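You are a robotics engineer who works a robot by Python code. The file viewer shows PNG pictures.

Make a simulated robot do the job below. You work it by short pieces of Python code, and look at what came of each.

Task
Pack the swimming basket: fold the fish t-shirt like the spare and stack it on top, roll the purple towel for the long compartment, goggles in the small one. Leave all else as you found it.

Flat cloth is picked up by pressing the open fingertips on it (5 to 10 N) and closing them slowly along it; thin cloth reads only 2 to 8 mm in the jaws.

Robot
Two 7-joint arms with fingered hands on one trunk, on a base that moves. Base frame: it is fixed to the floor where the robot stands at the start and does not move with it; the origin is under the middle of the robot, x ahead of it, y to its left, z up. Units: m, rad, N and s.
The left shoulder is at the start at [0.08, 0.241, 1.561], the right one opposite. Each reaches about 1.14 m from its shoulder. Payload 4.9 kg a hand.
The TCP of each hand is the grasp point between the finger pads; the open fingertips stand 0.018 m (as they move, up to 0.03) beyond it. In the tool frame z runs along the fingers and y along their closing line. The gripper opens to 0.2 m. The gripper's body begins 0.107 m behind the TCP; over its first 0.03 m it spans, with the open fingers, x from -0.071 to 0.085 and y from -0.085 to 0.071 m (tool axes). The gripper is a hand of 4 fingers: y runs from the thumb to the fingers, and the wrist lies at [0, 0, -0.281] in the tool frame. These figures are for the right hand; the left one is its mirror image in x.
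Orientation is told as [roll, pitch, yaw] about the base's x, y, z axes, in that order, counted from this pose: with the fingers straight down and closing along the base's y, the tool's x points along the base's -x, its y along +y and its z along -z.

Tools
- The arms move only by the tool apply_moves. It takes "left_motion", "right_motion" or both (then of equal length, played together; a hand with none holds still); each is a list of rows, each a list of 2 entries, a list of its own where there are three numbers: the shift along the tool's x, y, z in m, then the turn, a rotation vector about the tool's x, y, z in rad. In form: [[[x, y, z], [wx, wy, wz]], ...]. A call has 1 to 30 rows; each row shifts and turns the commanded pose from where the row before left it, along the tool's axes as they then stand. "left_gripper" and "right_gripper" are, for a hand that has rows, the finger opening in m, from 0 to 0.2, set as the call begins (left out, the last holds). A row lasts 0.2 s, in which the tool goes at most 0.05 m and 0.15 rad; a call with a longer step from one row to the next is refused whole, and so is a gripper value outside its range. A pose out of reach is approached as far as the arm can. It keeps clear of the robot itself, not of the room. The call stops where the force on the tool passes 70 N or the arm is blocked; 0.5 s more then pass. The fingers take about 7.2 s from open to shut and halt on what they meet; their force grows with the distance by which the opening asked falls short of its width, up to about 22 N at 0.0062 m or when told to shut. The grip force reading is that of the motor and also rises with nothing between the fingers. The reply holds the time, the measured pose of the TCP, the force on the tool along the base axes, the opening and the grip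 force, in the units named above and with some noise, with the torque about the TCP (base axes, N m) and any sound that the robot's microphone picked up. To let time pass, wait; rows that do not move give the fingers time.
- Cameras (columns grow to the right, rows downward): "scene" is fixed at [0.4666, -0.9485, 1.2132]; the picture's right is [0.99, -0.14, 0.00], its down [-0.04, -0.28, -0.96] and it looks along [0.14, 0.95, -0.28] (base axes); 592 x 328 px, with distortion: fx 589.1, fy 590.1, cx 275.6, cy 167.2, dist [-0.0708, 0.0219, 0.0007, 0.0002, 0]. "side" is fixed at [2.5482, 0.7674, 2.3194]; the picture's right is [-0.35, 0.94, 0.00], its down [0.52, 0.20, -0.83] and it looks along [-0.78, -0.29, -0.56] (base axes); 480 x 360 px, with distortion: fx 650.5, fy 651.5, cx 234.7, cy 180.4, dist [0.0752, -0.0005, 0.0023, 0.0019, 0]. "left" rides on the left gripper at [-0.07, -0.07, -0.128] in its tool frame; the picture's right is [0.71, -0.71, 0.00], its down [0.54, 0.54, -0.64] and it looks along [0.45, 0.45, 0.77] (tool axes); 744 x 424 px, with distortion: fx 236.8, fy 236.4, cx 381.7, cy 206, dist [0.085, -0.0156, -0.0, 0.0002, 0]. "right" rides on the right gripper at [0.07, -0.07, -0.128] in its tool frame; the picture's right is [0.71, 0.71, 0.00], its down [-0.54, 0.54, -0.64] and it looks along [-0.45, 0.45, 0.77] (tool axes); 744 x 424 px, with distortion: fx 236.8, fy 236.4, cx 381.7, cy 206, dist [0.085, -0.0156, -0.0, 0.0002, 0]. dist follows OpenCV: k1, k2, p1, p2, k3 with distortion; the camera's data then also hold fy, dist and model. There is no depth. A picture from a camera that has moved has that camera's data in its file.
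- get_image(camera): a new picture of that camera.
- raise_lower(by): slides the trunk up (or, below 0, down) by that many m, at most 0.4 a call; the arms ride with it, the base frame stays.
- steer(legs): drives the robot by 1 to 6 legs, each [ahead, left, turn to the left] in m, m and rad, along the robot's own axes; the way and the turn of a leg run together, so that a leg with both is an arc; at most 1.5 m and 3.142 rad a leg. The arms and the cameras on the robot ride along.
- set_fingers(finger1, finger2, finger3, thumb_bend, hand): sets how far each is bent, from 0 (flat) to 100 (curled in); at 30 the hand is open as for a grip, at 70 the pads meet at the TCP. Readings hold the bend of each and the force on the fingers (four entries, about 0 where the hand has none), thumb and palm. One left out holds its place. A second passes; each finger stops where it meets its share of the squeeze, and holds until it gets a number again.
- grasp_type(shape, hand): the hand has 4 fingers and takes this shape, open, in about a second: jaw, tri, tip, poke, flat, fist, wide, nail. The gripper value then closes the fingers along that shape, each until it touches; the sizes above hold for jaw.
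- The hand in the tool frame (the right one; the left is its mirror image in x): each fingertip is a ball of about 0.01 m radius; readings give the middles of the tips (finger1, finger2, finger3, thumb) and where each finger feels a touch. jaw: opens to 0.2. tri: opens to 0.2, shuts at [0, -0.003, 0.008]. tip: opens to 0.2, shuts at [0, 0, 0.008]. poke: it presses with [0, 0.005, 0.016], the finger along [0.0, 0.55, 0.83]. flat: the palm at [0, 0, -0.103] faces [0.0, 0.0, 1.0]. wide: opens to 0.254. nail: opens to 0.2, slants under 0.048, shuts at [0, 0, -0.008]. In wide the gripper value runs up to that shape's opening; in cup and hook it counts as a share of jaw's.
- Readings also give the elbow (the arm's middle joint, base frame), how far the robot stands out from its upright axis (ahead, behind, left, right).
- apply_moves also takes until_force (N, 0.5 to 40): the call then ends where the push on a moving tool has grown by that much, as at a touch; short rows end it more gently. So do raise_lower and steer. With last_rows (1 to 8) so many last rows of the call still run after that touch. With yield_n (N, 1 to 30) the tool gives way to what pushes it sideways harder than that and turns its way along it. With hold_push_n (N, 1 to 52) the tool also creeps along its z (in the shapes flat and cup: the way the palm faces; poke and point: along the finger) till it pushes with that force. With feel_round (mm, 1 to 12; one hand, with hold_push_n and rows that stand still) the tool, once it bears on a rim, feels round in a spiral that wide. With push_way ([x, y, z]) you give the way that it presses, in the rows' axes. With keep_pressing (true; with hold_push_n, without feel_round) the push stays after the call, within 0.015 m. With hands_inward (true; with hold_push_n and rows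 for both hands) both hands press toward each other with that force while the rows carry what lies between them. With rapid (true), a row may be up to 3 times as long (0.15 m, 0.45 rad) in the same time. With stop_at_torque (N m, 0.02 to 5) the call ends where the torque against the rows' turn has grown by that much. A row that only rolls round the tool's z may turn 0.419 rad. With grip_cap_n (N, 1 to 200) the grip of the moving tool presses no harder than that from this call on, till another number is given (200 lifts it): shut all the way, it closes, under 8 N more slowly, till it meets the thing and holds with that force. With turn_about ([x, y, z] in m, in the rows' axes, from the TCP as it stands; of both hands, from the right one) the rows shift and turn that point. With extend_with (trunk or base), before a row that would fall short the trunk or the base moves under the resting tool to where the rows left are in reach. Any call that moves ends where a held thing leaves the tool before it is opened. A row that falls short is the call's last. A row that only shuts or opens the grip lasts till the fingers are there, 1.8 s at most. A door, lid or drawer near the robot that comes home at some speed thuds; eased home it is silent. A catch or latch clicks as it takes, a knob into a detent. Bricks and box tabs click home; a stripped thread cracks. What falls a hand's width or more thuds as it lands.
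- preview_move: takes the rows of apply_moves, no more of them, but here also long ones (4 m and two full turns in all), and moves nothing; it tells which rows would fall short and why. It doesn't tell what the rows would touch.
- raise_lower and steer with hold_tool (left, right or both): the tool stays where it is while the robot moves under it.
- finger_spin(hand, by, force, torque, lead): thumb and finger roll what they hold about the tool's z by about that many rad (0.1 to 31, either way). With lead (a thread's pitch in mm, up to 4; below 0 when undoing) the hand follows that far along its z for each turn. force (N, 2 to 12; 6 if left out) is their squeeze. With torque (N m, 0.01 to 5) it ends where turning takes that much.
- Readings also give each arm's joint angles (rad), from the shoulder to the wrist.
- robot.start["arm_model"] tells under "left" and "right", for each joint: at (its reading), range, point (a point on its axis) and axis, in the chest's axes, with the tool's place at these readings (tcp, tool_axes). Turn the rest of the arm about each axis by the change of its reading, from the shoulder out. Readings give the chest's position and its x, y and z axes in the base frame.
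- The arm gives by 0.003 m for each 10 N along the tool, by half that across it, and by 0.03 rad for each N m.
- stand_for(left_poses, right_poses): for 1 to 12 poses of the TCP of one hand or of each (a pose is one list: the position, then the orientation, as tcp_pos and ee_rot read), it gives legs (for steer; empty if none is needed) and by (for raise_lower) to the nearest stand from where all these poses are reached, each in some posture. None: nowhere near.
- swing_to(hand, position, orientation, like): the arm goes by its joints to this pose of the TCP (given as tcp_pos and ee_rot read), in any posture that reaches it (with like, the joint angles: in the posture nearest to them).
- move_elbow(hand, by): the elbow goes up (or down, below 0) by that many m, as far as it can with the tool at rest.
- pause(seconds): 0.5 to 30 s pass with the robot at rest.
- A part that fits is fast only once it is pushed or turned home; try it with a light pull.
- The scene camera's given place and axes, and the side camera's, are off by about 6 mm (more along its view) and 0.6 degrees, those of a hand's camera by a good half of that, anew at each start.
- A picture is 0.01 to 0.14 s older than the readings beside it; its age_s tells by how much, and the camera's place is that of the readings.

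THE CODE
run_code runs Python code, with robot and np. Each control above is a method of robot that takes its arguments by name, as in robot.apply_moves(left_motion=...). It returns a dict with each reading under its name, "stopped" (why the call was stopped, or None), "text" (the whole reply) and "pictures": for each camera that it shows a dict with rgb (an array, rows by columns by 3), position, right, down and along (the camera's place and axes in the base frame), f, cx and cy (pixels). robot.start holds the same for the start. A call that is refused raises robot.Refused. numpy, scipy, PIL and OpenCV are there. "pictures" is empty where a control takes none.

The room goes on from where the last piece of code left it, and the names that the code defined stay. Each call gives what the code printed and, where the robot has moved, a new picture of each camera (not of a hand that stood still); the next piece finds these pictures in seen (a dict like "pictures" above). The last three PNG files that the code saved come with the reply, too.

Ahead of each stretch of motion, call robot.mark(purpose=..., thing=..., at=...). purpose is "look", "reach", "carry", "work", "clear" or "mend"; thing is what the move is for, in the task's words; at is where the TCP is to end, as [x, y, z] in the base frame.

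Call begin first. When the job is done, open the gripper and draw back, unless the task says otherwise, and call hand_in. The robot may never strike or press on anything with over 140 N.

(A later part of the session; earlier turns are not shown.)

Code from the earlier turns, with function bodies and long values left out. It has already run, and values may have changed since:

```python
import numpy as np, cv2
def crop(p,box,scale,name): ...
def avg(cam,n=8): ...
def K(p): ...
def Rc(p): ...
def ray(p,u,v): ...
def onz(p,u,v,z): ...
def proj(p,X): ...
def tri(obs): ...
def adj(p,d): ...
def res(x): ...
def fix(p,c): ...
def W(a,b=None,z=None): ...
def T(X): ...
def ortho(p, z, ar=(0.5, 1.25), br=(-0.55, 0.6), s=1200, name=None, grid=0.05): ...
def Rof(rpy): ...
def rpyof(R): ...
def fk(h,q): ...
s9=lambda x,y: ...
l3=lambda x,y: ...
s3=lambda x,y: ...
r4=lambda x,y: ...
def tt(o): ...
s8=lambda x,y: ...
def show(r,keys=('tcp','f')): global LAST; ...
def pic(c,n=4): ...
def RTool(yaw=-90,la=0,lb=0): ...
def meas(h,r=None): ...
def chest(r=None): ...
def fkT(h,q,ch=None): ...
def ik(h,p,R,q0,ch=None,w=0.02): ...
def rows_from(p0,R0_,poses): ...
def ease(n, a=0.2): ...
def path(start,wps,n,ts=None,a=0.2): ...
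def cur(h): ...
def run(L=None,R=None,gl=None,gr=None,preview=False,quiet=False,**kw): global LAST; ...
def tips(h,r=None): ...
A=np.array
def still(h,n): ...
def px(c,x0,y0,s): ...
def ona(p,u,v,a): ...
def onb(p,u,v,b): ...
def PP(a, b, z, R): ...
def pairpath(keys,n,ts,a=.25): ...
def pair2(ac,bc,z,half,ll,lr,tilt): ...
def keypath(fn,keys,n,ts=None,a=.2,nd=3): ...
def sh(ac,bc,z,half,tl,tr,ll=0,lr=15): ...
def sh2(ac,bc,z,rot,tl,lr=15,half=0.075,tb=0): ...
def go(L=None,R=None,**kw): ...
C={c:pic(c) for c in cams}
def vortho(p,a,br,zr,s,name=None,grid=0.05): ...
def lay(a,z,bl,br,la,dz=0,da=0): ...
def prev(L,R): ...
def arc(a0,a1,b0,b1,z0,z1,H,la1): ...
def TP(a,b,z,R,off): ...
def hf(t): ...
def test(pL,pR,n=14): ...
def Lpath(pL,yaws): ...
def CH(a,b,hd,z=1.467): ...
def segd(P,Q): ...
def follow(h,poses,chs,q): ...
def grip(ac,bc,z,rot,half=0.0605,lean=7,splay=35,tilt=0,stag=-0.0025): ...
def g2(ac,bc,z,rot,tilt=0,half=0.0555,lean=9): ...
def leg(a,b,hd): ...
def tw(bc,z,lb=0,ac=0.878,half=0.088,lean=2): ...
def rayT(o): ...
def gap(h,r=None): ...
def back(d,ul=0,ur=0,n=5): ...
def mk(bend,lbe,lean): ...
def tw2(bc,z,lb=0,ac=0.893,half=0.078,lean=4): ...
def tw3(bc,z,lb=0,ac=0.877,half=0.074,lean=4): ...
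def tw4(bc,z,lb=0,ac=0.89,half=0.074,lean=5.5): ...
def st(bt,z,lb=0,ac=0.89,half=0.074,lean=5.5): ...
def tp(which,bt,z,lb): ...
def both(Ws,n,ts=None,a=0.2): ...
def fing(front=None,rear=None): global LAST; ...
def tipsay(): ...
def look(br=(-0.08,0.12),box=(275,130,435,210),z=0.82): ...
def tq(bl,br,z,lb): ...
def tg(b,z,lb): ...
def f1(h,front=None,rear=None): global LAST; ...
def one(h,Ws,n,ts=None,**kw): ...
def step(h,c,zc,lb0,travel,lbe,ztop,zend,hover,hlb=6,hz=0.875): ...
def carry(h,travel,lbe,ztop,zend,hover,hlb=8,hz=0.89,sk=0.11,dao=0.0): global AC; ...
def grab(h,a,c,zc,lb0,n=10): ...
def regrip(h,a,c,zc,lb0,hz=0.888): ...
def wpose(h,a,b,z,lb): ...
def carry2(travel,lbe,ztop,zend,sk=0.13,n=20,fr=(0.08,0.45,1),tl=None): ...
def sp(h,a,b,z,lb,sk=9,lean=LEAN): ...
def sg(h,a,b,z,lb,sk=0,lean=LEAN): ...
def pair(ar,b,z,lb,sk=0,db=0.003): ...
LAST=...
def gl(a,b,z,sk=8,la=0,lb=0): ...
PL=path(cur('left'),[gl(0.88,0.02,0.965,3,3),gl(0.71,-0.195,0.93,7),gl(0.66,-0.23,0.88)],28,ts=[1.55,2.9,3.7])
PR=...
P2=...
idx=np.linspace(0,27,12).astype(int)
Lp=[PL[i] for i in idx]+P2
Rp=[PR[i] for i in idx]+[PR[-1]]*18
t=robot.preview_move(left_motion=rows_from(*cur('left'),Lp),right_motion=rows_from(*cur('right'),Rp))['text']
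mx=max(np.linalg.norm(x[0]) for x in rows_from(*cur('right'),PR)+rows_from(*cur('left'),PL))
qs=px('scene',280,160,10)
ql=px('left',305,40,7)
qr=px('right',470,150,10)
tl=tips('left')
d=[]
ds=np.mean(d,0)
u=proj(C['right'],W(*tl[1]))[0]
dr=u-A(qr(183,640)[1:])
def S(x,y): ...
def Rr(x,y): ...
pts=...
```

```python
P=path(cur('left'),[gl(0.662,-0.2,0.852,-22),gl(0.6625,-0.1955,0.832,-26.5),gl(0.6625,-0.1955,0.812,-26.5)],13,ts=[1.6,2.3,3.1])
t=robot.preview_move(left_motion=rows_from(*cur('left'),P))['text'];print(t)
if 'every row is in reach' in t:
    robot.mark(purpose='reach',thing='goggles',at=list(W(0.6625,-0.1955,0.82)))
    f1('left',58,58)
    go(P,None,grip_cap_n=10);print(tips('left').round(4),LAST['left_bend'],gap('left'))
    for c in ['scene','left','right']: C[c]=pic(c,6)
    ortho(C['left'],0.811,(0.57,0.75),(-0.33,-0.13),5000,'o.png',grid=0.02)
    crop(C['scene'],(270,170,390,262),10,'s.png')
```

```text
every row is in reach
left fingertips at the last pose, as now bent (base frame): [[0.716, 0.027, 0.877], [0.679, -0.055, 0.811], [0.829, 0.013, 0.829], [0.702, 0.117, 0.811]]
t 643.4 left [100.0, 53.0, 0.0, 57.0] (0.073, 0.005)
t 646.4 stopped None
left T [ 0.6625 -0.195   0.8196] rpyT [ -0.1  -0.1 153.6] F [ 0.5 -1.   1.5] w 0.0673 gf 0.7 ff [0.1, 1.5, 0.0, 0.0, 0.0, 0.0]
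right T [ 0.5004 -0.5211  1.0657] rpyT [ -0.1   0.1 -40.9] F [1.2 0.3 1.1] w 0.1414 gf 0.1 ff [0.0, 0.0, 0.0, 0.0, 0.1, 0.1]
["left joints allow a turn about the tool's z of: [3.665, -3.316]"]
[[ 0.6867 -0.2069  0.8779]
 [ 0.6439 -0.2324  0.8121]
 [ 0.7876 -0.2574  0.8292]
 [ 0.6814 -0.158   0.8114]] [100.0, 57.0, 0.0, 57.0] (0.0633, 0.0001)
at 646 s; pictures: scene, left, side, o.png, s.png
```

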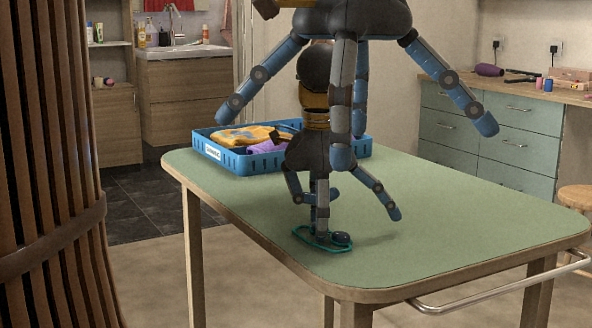

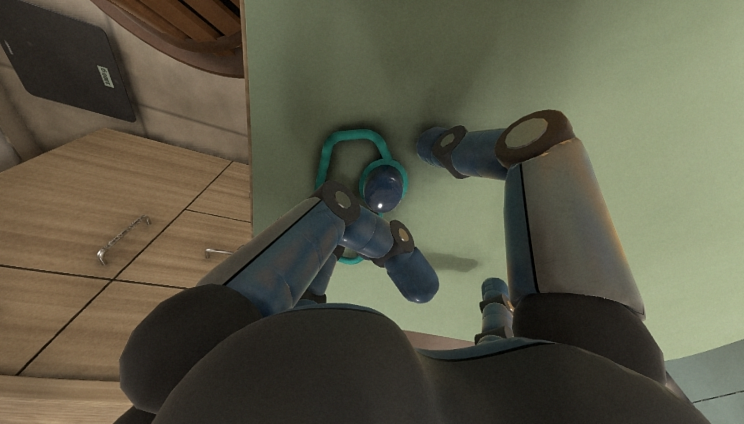

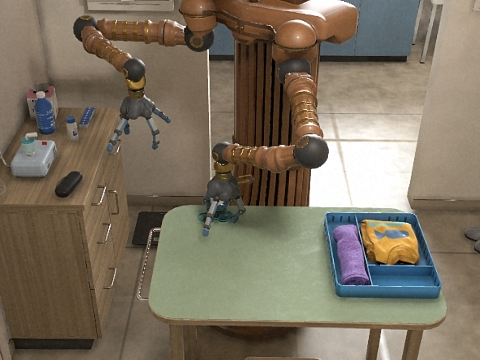

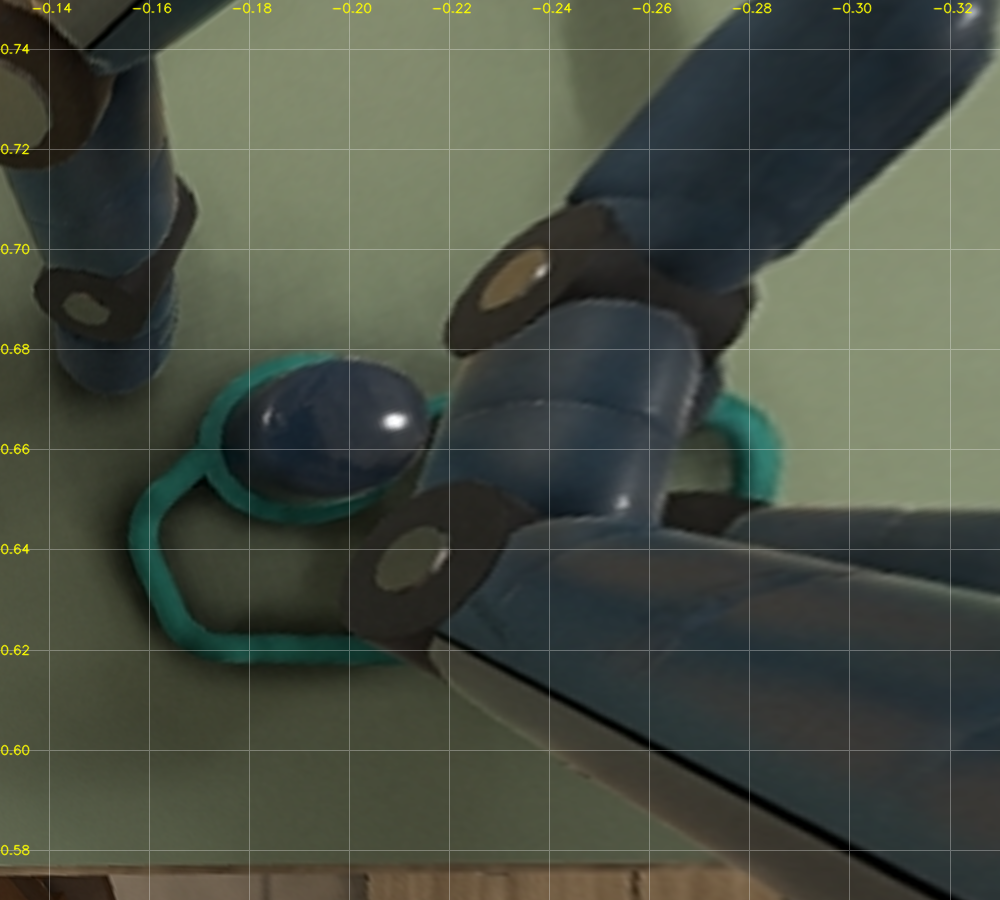

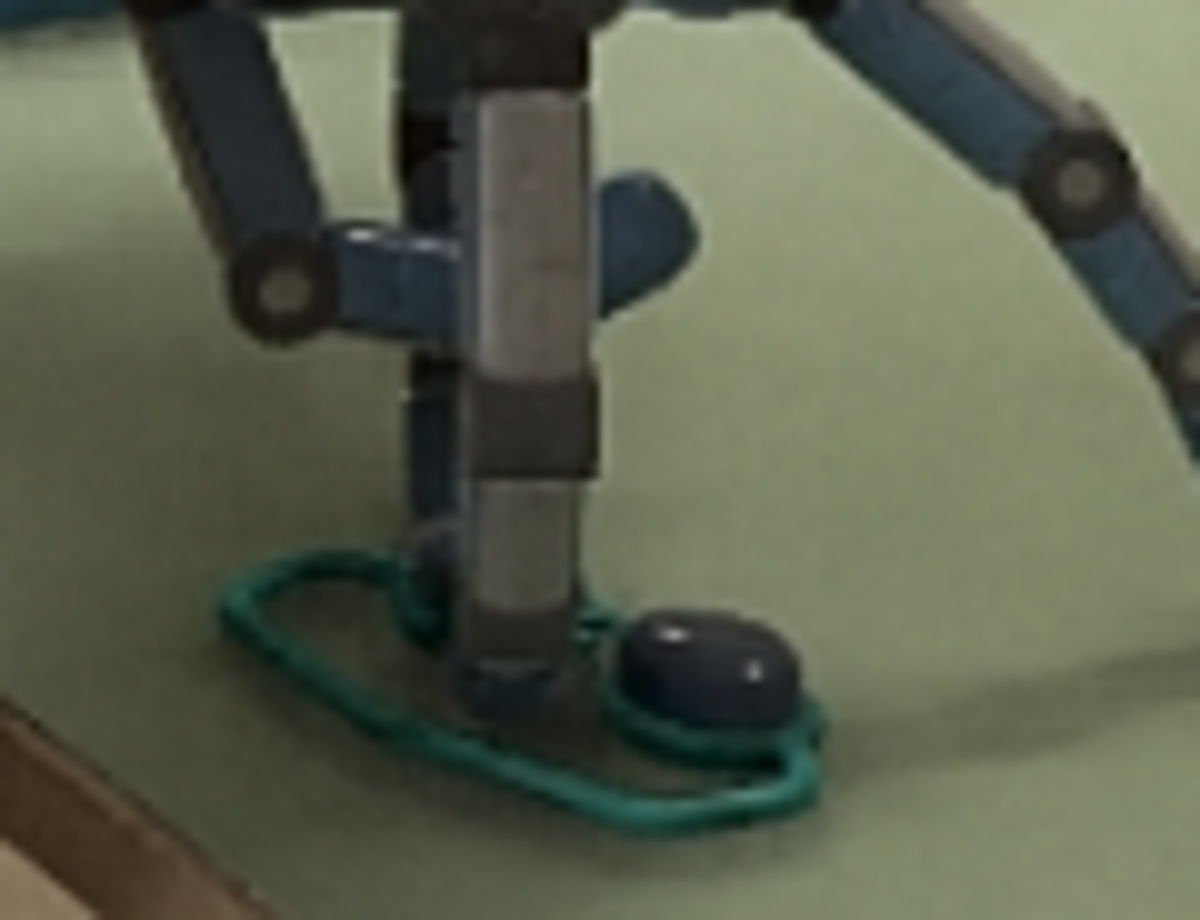

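```python
f1('left',66,66)
show(LAST);print(tips('left').round(4),LAST['left_bend'],gap('left'))
print([l for l in LAST['text'].split('\n') if l.startswith('left')])
for c in ['scene','left']: C[c]=pic(c,4)
ortho(C['left'],0.811,(0.57,0.75),(-0.33,-0.13),5000,'o.png',grid=0.02)
```

```text
t 647.7 left [100.0, 58.0, 0.0, 63.0] (0.0477, 0.004)
t 647.7 stopped None
left T [ 0.663  -0.1942  0.821 ] rpyT [ -0.6   0.  153.6] F [ 2.8 -0.3  5.2] w 0.0638 gf 3.3 ff [0.0, 0.1, 0.1, 0.0, 6.0, 0.0]
right T [ 0.5005 -0.521   1.0657] rpyT [ -0.1   0.1 -40.9] F [1.1 0.4 1.2] w 0.1414 gf 0.1 ff [0.0, 0.1, 0.1, 0.0, 0.0, 0.0]
[[ 0.6868 -0.2065  0.8794]
 [ 0.6464 -0.2281  0.8117]
 [ 0.788  -0.2568  0.8309]
 [ 0.6766 -0.1675  0.8114]] [100.0, 58.0, 0.0, 63.0] (0.0477, 0.004)
['left_tcp_pos: [0.6901, 0.0322, 0.821]', 'left_ee_rot: [-0.01, 0.0, 3.012]', 'left_ft_force: [2.8, 0.6, 5.2]', 'left_mean force: [1.76, -0.06, 3.9]', 'left_wrist_torque: [0.7, 0.38, 0.11]', 'left_grip_width: 0.0638', 'left_finger_force: 3.3', 'left_shape: fingers', 'left_bend: [100.0, 58.0, 0.0, 63.0]', 'left_finger forces: [0.0, 0.1, 0.1, 0.0, 6.0, 0.0]', 'left_fingertips: [[0.0268, -0.0002, -0.0584], [0.0002, 0.0378, 0.0089], [0.1398, 0.0003, -0.0099], [0.0003, -0.0299, 0.0099]]', 'left_touch: [-, -, -, [0.0003, -0.0333, 0.0212]]', 'left_joint angles: [0.867, 1.459, -2.244, 2.389, 0.974, -1.232, 0.349]', 'left_elbow: [0.831, 0.384, 1.266]']
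at 648 s; pictures: scene, left, side, o.png
```

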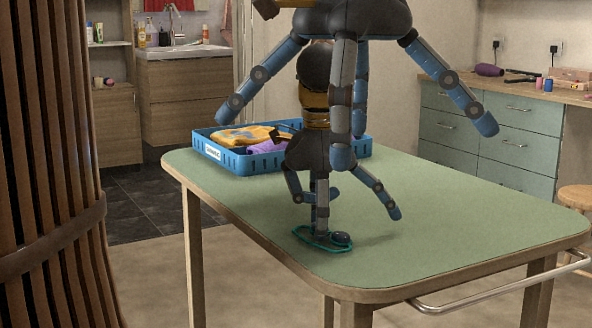

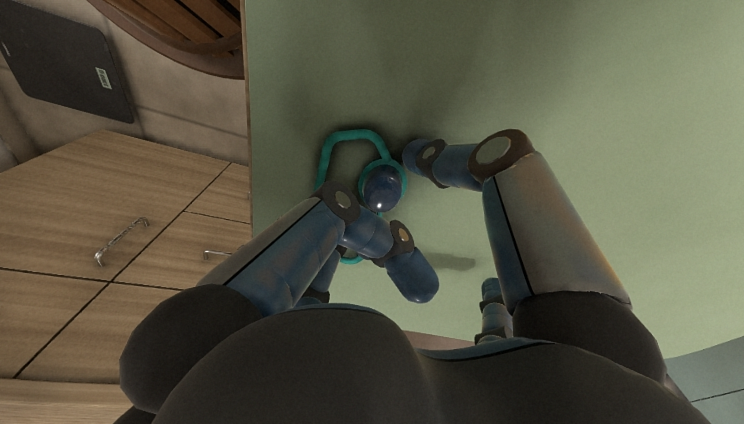

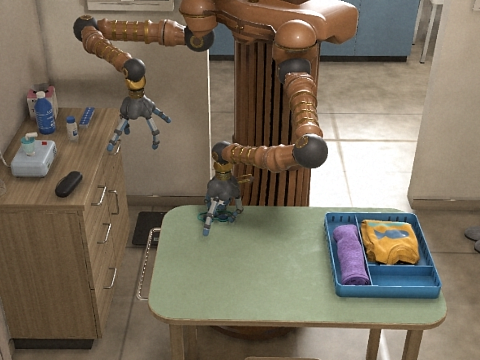

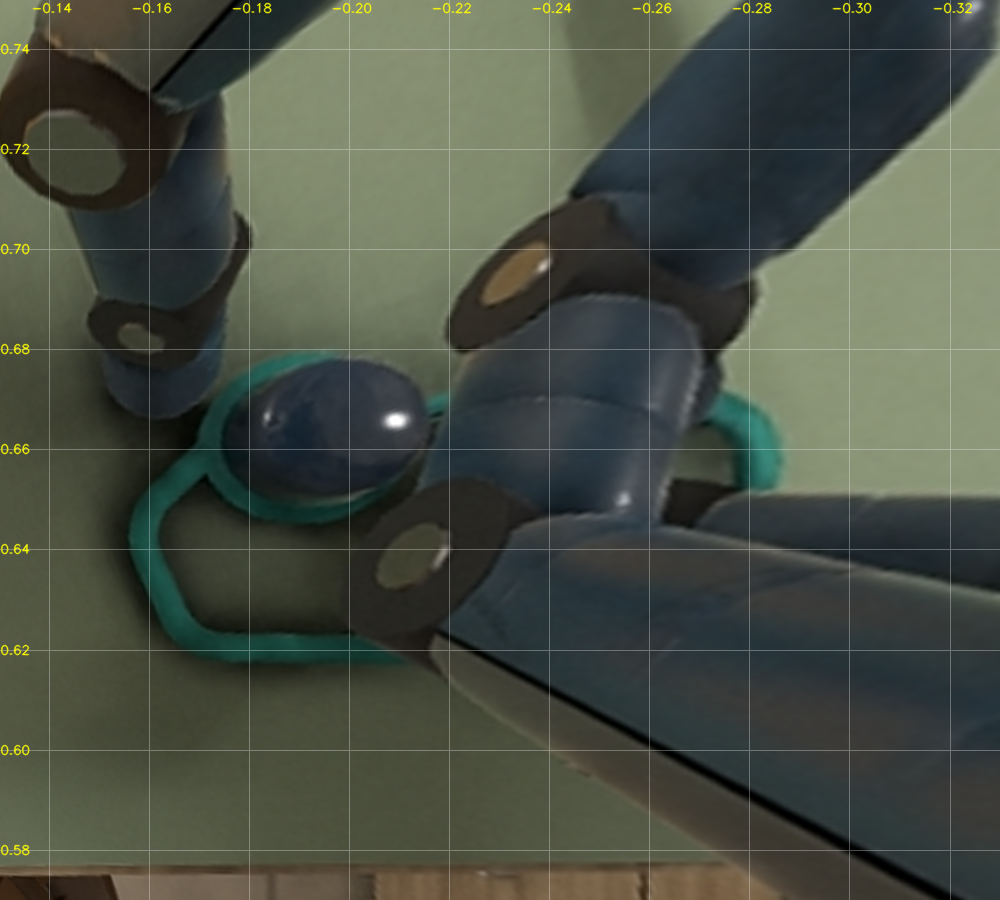

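```python
P=path(cur('left'),[gl(0.6625,-0.1962,0.8138,-26.5)],2)+[gl(0.6625,-0.1962,0.8138,-26.5)]*3
go(P,None,quiet=True)
print(tips('left').round(4),LAST['left_bend'],gap('left'))
print([l for l in LAST['text'].split('\n') if l.startswith('left')])
for c in ['scene','left']: C[c]=pic(c,4)
ortho(C['left'],0.811,(0.57,0.75),(-0.33,-0.13),5000,'o.png',grid=0.02)
```

```text
["left joints allow a turn about the tool's z of: [3.665, -3.316]"]
[[ 0.6872 -0.208   0.8791]
 [ 0.6464 -0.23    0.8118]
 [ 0.7882 -0.2586  0.8304]
 [ 0.6703 -0.1813  0.816 ]] [100.0, 58.0, 0.0, 66.0] (0.0342, 0.0107)
['left_tcp_pos: [0.6908, 0.0305, 0.8208]', 'left_ee_rot: [-0.003, -0.002, 3.012]', 'left_ft_force: [0.6, -2.0, 0.2]', 'left_mean force: [0.62, -1.91, 0.3]', 'left_wrist_torque: [0.44, 0.04, 0.14]', 'left_grip_width: 0.0543', 'left_finger_force: 0.0', 'left_shape: fingers', 'left_bend: [100.0, 58.0, 0.0, 66.0]', 'left_finger forces: [0.0, 0.2, 0.0, 0.0, 0.0, 0.0]', 'left_fingertips: [[0.0268, -0.0002, -0.0584], [0.0002, 0.0378, 0.0089], [0.1398, 0.0003, -0.0099], [-0.0001, -0.0164, 0.0048]]', 'left_joint angles: [0.871, 1.457, -2.243, 2.388, 0.972, -1.225, 0.346]', 'left_elbow: [0.83, 0.385, 1.266]', "left joints allow a turn about the tool's z of: [3.665, -3.316]"]
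at 649 s; pictures: scene, left, side, o.png
```

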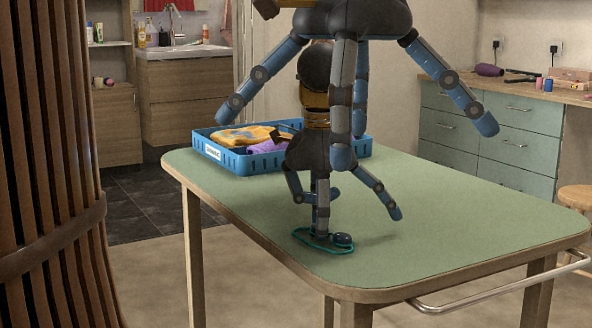

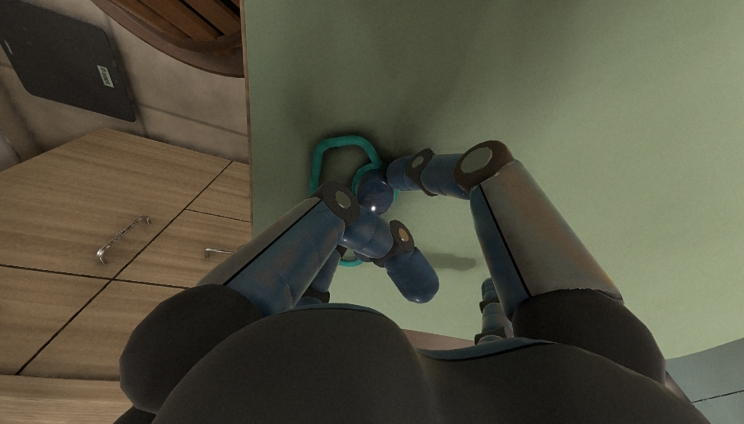

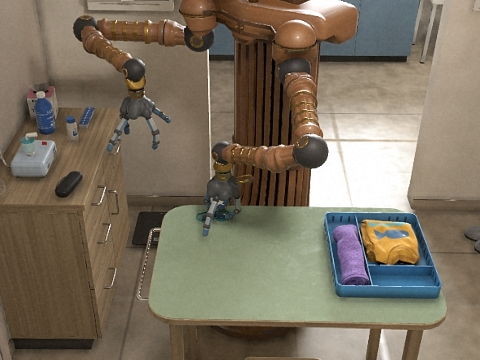

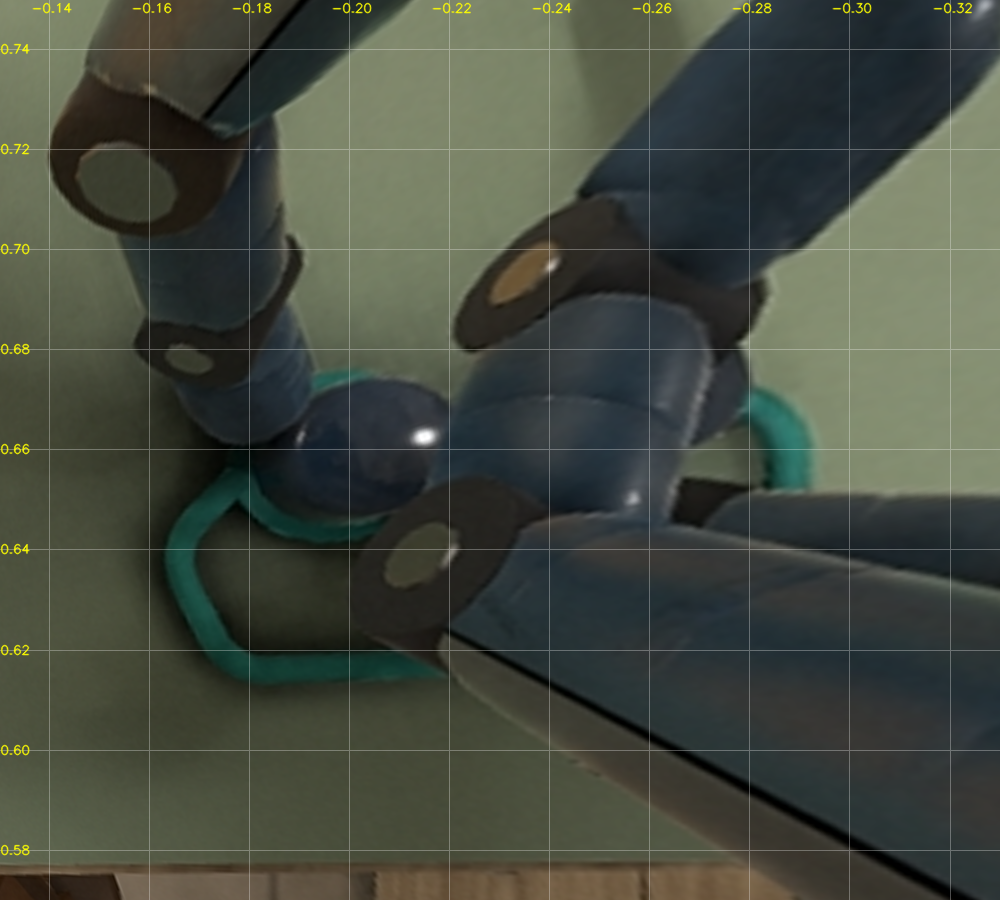

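```python
f1('left',65,66)
print(tips('left').round(4),LAST['left_bend'],gap('left'))
print([l for l in LAST['text'].split('\n') if l.startswith('left')])
for c in ['scene','left']: C[c]=pic(c,4)
ortho(C['left'],0.811,(0.57,0.75),(-0.33,-0.13),5000,'o.png',grid=0.02)
```

```text
t 650.3 left [100.0, 59.0, 0.0, 66.0] (0.0291, 0.0111)
[[ 0.6872 -0.2077  0.8796]
 [ 0.6475 -0.2278  0.8118]
 [ 0.7881 -0.2584  0.8309]
 [ 0.6689 -0.1837  0.8182]] [100.0, 59.0, 0.0, 66.0] (0.0291, 0.0111)
['left_tcp_pos: [0.6907, 0.0307, 0.8213]', 'left_ee_rot: [-0.002, -0.002, 3.012]', 'left_ft_force: [0.5, -1.6, 1.8]', 'left_mean force: [0.5, -2.19, 1.05]', 'left_wrist_torque: [0.35, 0.06, 0.13]', 'left_grip_width: 0.0524', 'left_finger_force: 2.7', 'left_shape: fingers', 'left_bend: [100.0, 59.0, 0.0, 66.0]', 'left_finger forces: [0.0, 3.2, 0.1, 0.0, 2.3, 0.0]', 'left_fingertips: [[0.0268, -0.0002, -0.0584], [0.0003, 0.0356, 0.0094], [0.1398, 0.0003, -0.0099], [-0.0002, -0.0135, 0.0031]]', 'left_touch: [-, [0.0016, 0.0304, 0.0161], -, [-0.0022, -0.0071, 0.0068]]', 'left_joint angles: [0.873, 1.459, -2.243, 2.389, 0.972, -1.223, 0.346]', 'left_elbow: [0.83, 0.386, 1.266]']
at 650 s; pictures: scene, side, o.png
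```

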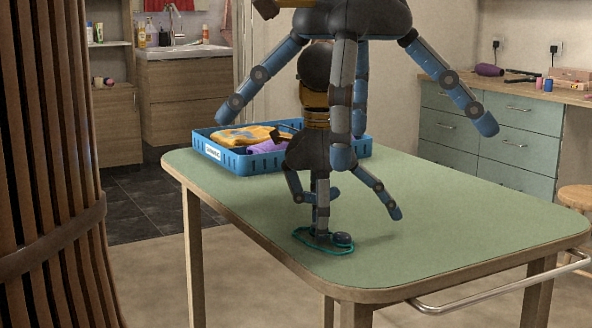

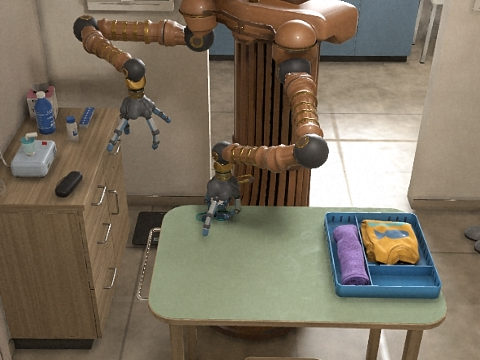

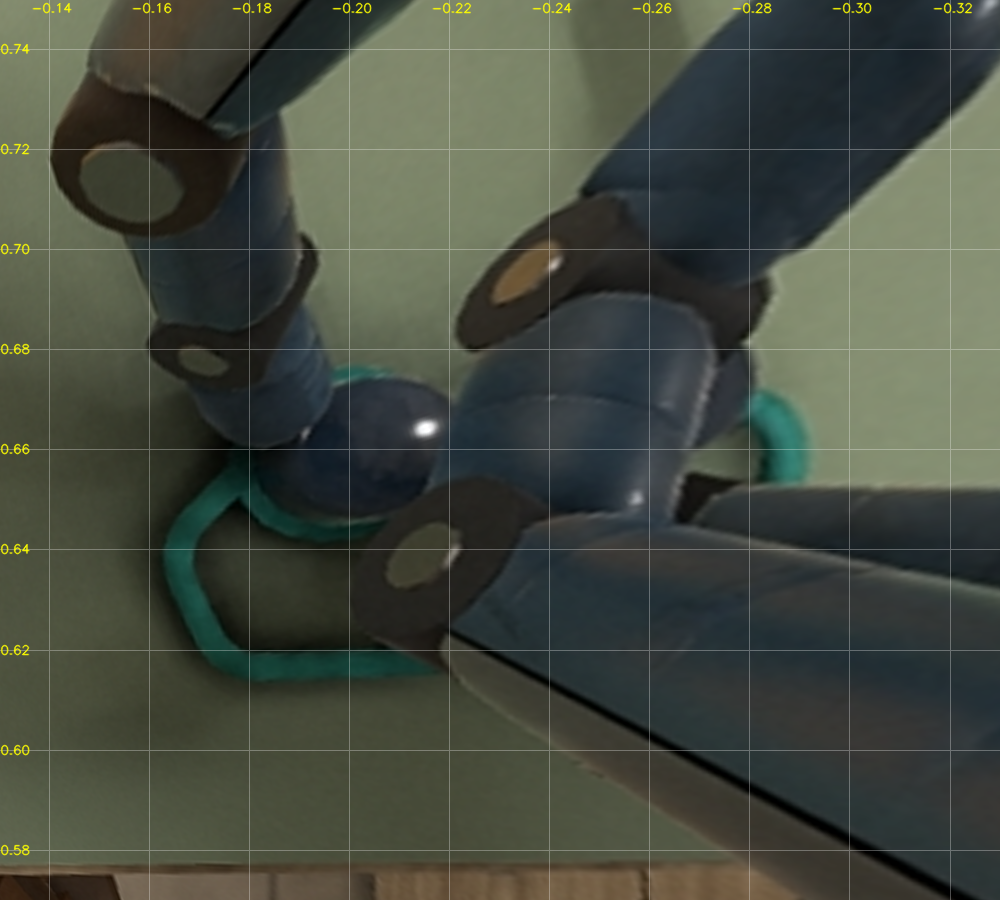

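```python
robot.mark(purpose='mend',thing='goggles',at=list(W(0.6625,-0.1962,0.821)))
f1('left',None,62)
print(tips('left').round(4),LAST['left_bend'],gap('left'))
f1('left',67,None)
print(tips('left').round(4),LAST['left_bend'],gap('left'))
print([l for l in LAST['text'].split('\n') if l.startswith('left')])
for c in ['scene','left']: C[c]=pic(c,4)
ortho(C['left'],0.811,(0.57,0.75),(-0.33,-0.13),5000,'o.png',grid=0.02)
```

```text
t 651.6 left [100.0, 59.0, 0.0, 62.0] (0.0393, 0.006)
[[ 0.6869 -0.2081  0.8795]
 [ 0.6472 -0.2281  0.8117]
 [ 0.7878 -0.2587  0.8308]
 [ 0.6736 -0.1751  0.8176]] [100.0, 59.0, 0.0, 62.0] (0.0393, 0.006)
t 652.9 left [100.0, 60.0, 0.0, 63.0] (0.0358, 0.0064)
[[ 0.6868 -0.2083  0.8797]
 [ 0.6471 -0.227   0.8119]
 [ 0.7877 -0.2589  0.831 ]
 [ 0.672  -0.1771  0.8214]] [100.0, 60.0, 0.0, 63.0] (0.0358, 0.0064)
['left_tcp_pos: [0.6905, 0.03, 0.8214]', 'left_ee_rot: [-0.002, -0.002, 3.012]', 'left_ft_force: [-0.3, -2.7, 2.2]', 'left_mean force: [-0.13, -2.63, 2.04]', 'left_wrist_torque: [0.29, -0.08, 0.13]', 'left_grip_width: 0.0517', 'left_finger_force: 1.2', 'left_shape: fingers', 'left_bend: [100.0, 60.0, 0.0, 63.0]', 'left_finger forces: [0.0, 2.2, 0.0, 0.0, 0.0, 0.1]', 'left_fingertips: [[0.0268, -0.0002, -0.0584], [-0.0003, 0.0343, 0.0094], [0.1398, 0.0003, -0.0099], [-0.0002, -0.0215, 0.0]]', 'left_touch: [-, [0.0012, 0.03, 0.019], -, -]', 'left_joint angles: [0.873, 1.457, -2.243, 2.389, 0.972, -1.225, 0.346]', 'left_elbow: [0.83, 0.385, 1.266]']
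at 653 s; pictures: scene, side, o.png
```

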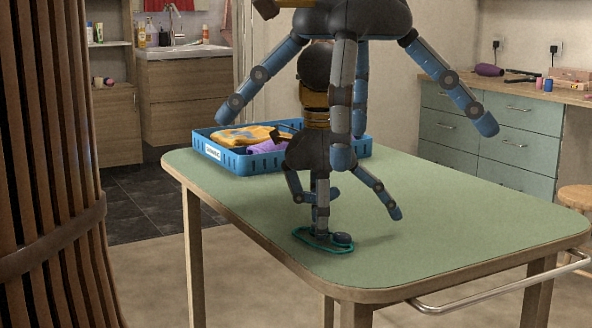

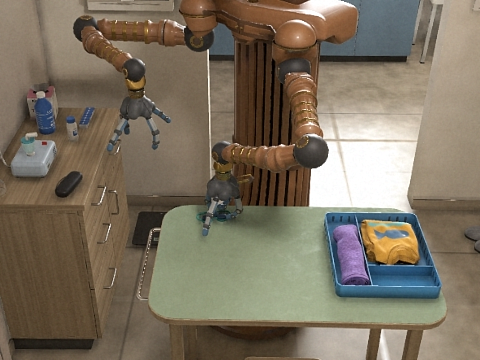

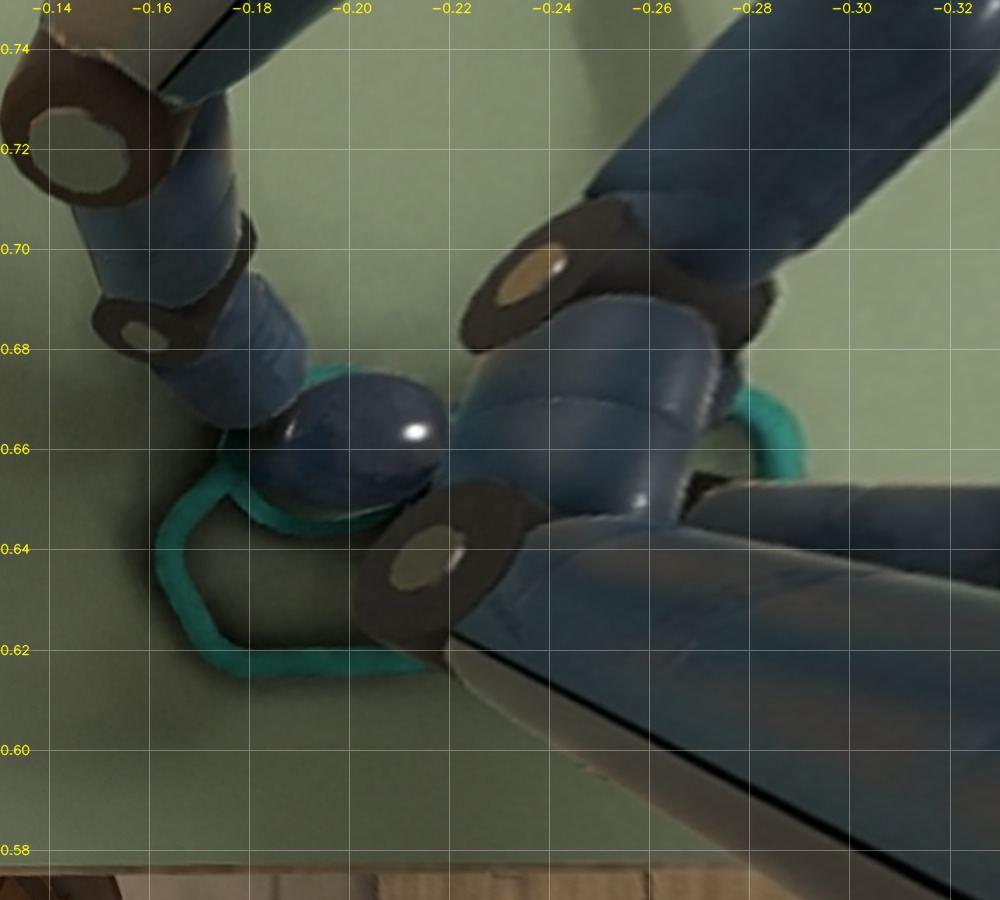

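```python
f1('left',58,58)
print(tips('left').round(4),LAST['left_fingertips'])
g=gl(0.6595,-0.2025,0.8152,-26.5)
go(path(cur('left'),[g],3),None,quiet=True)
print(tips('left').round(4),LAST['left_bend'],gap('left'))
print([l for l in LAST['text'].split('\n') if l.startswith('left')])
for c in ['scene','left']: C[c]=pic(c,4)
ortho(C['left'],0.811,(0.57,0.75),(-0.33,-0.13),5000,'o.png',grid=0.02)
```

```text
t 654.1 left [100.0, 58.0, 0.0, 57.0] (0.0545, 0.0025)
[[ 0.6869 -0.208   0.8797]
 [ 0.645  -0.2315  0.8114]
 [ 0.7878 -0.2586  0.831 ]
 [ 0.6782 -0.1648  0.8192]] [[0.0268, -0.0002, -0.0584], [-0.0001, 0.0397, 0.0099], [0.1398, 0.0003, -0.0099], [-0.0001, -0.0348, 0.0023]]
["left joints allow a turn about the tool's z of: [3.665, -3.316]"]
[[ 0.6836 -0.2144  0.881 ]
 [ 0.6406 -0.2398  0.8132]
 [ 0.7846 -0.265   0.8323]
 [ 0.6778 -0.1655  0.815 ]] [100.0, 57.0, 0.0, 57.0] (0.0631, 0.0003)
['left_tcp_pos: [0.6895, 0.0233, 0.8227]', 'left_ee_rot: [-0.003, -0.002, 3.012]', 'left_ft_force: [2.0, -0.8, -0.2]', 'left_wrist_torque: [0.27, 0.25, 0.06]', 'left_grip_width: 0.0673', 'left_finger_force: 0.0', 'left_shape: fingers', 'left_bend: [100.0, 57.0, 0.0, 57.0]', 'left_finger forces: [0.0, 0.0, 0.0, 0.0, 0.0, 0.0]', 'left_fingertips: [[0.0268, -0.0002, -0.0584], [-0.0003, 0.0419, 0.0094], [0.1398, 0.0003, -0.0099], [-0.0001, -0.0412, 0.0078]]', 'left_joint angles: [0.855, 1.452, -2.231, 2.384, 0.981, -1.236, 0.356]', 'left_elbow: [0.833, 0.378, 1.264]', "left joints allow a turn about the tool's z of: [3.665, -3.316]"]
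at 655 s; pictures: scene, left, side, o.png
```

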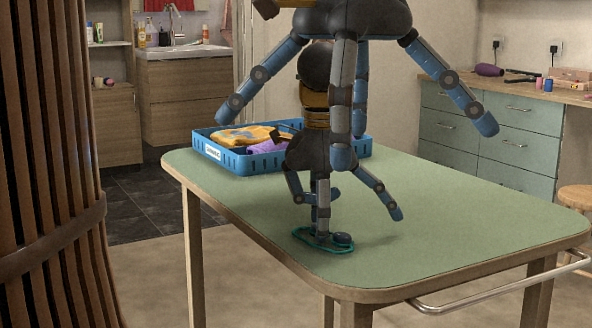

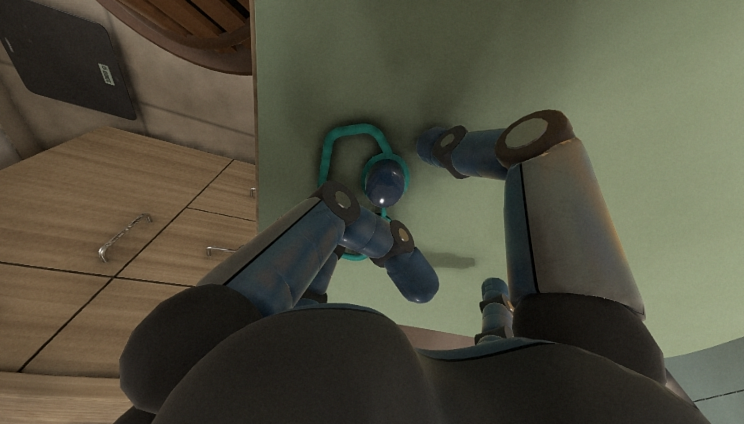

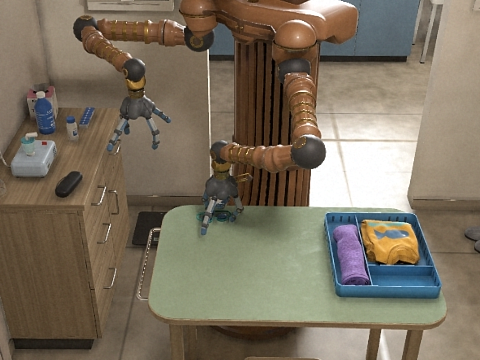

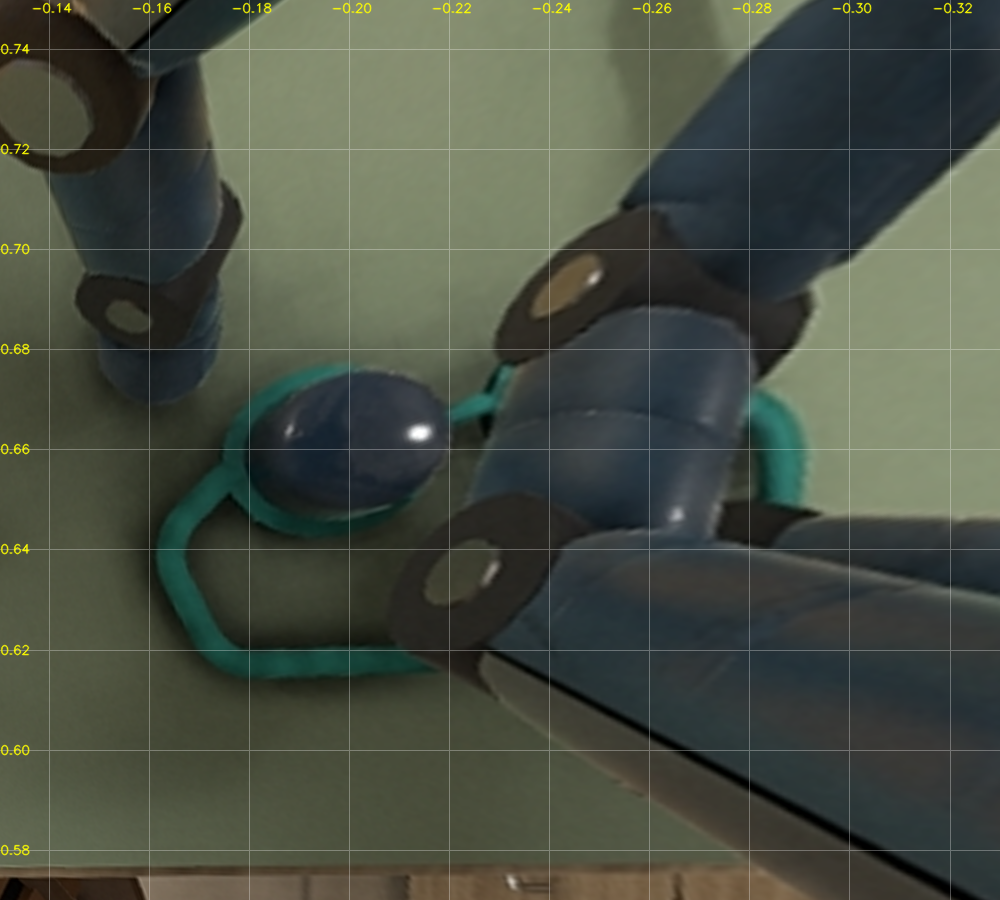

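```python
robot.mark(purpose='reach',thing='goggles',at=list(W(0.6595,-0.2025,0.823)))
f1('left',65,65)
print(tips('left').round(4),LAST['left_bend'],gap('left'))
print([l for l in LAST['text'].split('\n') if l.startswith('left')])
for c in ['scene','left']: C[c]=pic(c,4)
ortho(C['left'],0.811,(0.57,0.75),(-0.33,-0.13),5000,'o.png',grid=0.02)
```

```text
t 656.4 left [100.0, 60.0, 0.0, 64.0] (0.039, 0.0033)
[[ 0.6838 -0.2143  0.8809]
 [ 0.645  -0.2317  0.8118]
 [ 0.7847 -0.2649  0.8322]
 [ 0.6711 -0.1788  0.8137]] [100.0, 60.0, 0.0, 64.0] (0.039, 0.0033)
['left_tcp_pos: [0.6896, 0.0234, 0.8226]', 'left_ee_rot: [-0.003, -0.002, 3.012]', 'left_ft_force: [2.1, -0.7, -0.2]', 'left_mean force: [2.03, -0.85, -0.26]', 'left_wrist_torque: [0.28, 0.27, 0.05]', 'left_grip_width: 0.0612', 'left_finger_force: 0.5', 'left_shape: fingers', 'left_bend: [100.0, 60.0, 0.0, 64.0]', 'left_finger forces: [0.1, 0.0, 0.0, 0.0, 0.2, 0.0]', 'left_fingertips: [[0.0268, -0.0002, -0.0584], [-0.0001, 0.0328, 0.0107], [0.1398, 0.0003, -0.0099], [-0.0002, -0.0262, 0.009]]', 'left_joint angles: [0.855, 1.452, -2.231, 2.384, 0.981, -1.236, 0.356]', 'left_elbow: [0.833, 0.378, 1.264]']
at 656 s; pictures: scene, left, side, o.png
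```

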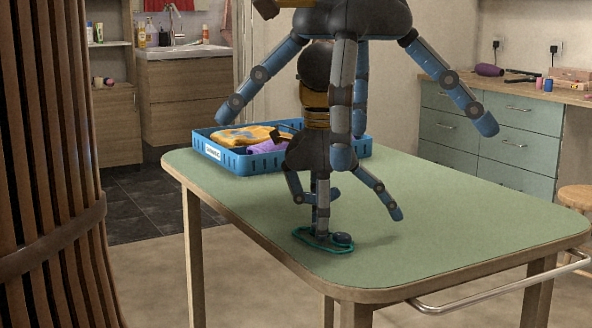

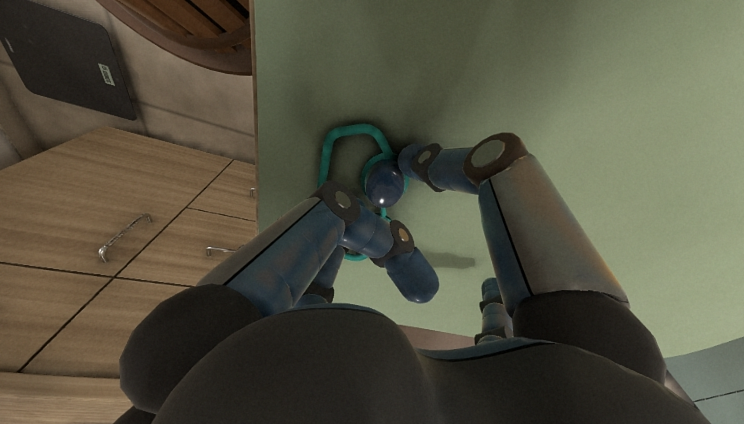

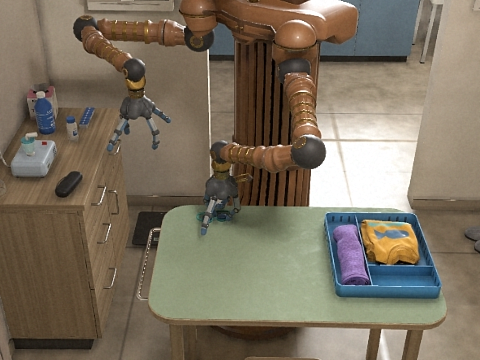

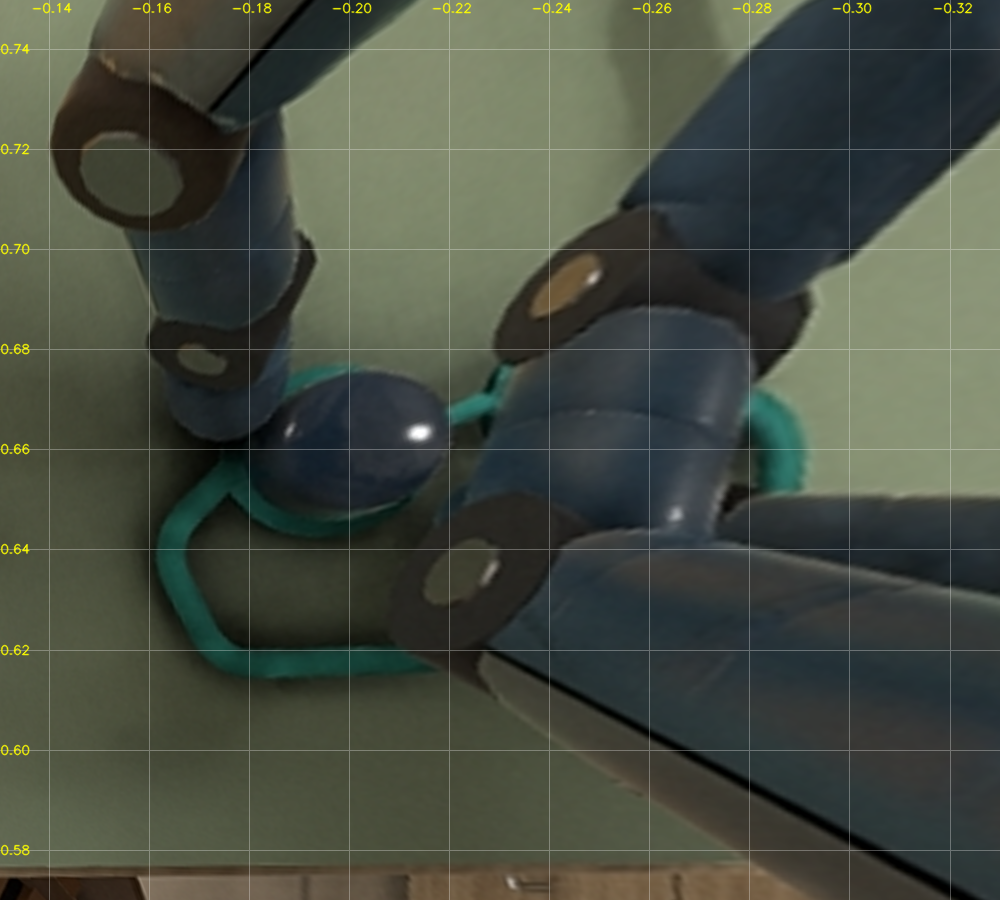

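```python
g=gl(0.6595,-0.2025,0.8160,-26.5)
go([g]*4,None,quiet=True)
print(tips('left').round(4),LAST['left_bend'],gap('left'))
print([l for l in LAST['text'].split('\n') if l.startswith('left')])
for c in ['scene','left']: C[c]=pic(c,4)
ortho(C['left'],0.811,(0.57,0.75),(-0.33,-0.13),5000,'o.png',grid=0.02)
```

```text
["left joints allow a turn about the tool's z of: [3.665, -3.316]"]
[[ 0.6835 -0.2142  0.8818]
 [ 0.6472 -0.2266  0.8128]
 [ 0.7845 -0.2647  0.8331]
 [ 0.6674 -0.1846  0.816 ]] [100.0, 63.0, 0.0, 66.0] (0.0266, 0.004)
['left_tcp_pos: [0.6893, 0.0235, 0.8235]', 'left_ee_rot: [-0.003, -0.002, 3.012]', 'left_ft_force: [1.9, -0.4, 0.7]', 'left_mean force: [2.06, -1.17, -0.1]', 'left_wrist_torque: [0.34, 0.33, 0.01]', 'left_grip_width: 0.0574', 'left_finger_force: 4.5', 'left_shape: fingers', 'left_bend: [100.0, 63.0, 0.0, 66.0]', 'left_finger forces: [0.0, 4.8, 0.1, 0.0, 5.1, 0.1]', 'left_fingertips: [[0.0268, -0.0002, -0.0584], [-0.0001, 0.0273, 0.0106], [0.1398, 0.0003, -0.0099], [-0.0007, -0.0193, 0.0076]]', 'left_touch: [-, [0.0013, 0.0199, 0.0132], -, [-0.0003, -0.012, 0.0089]]', 'left_joint angles: [0.857, 1.454, -2.231, 2.386, 0.981, -1.236, 0.354]', 'left_elbow: [0.833, 0.378, 1.264]', "left joints allow a turn about the tool's z of: [3.665, -3.316]"]
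at 658 s; pictures: scene, left, side, o.png
```

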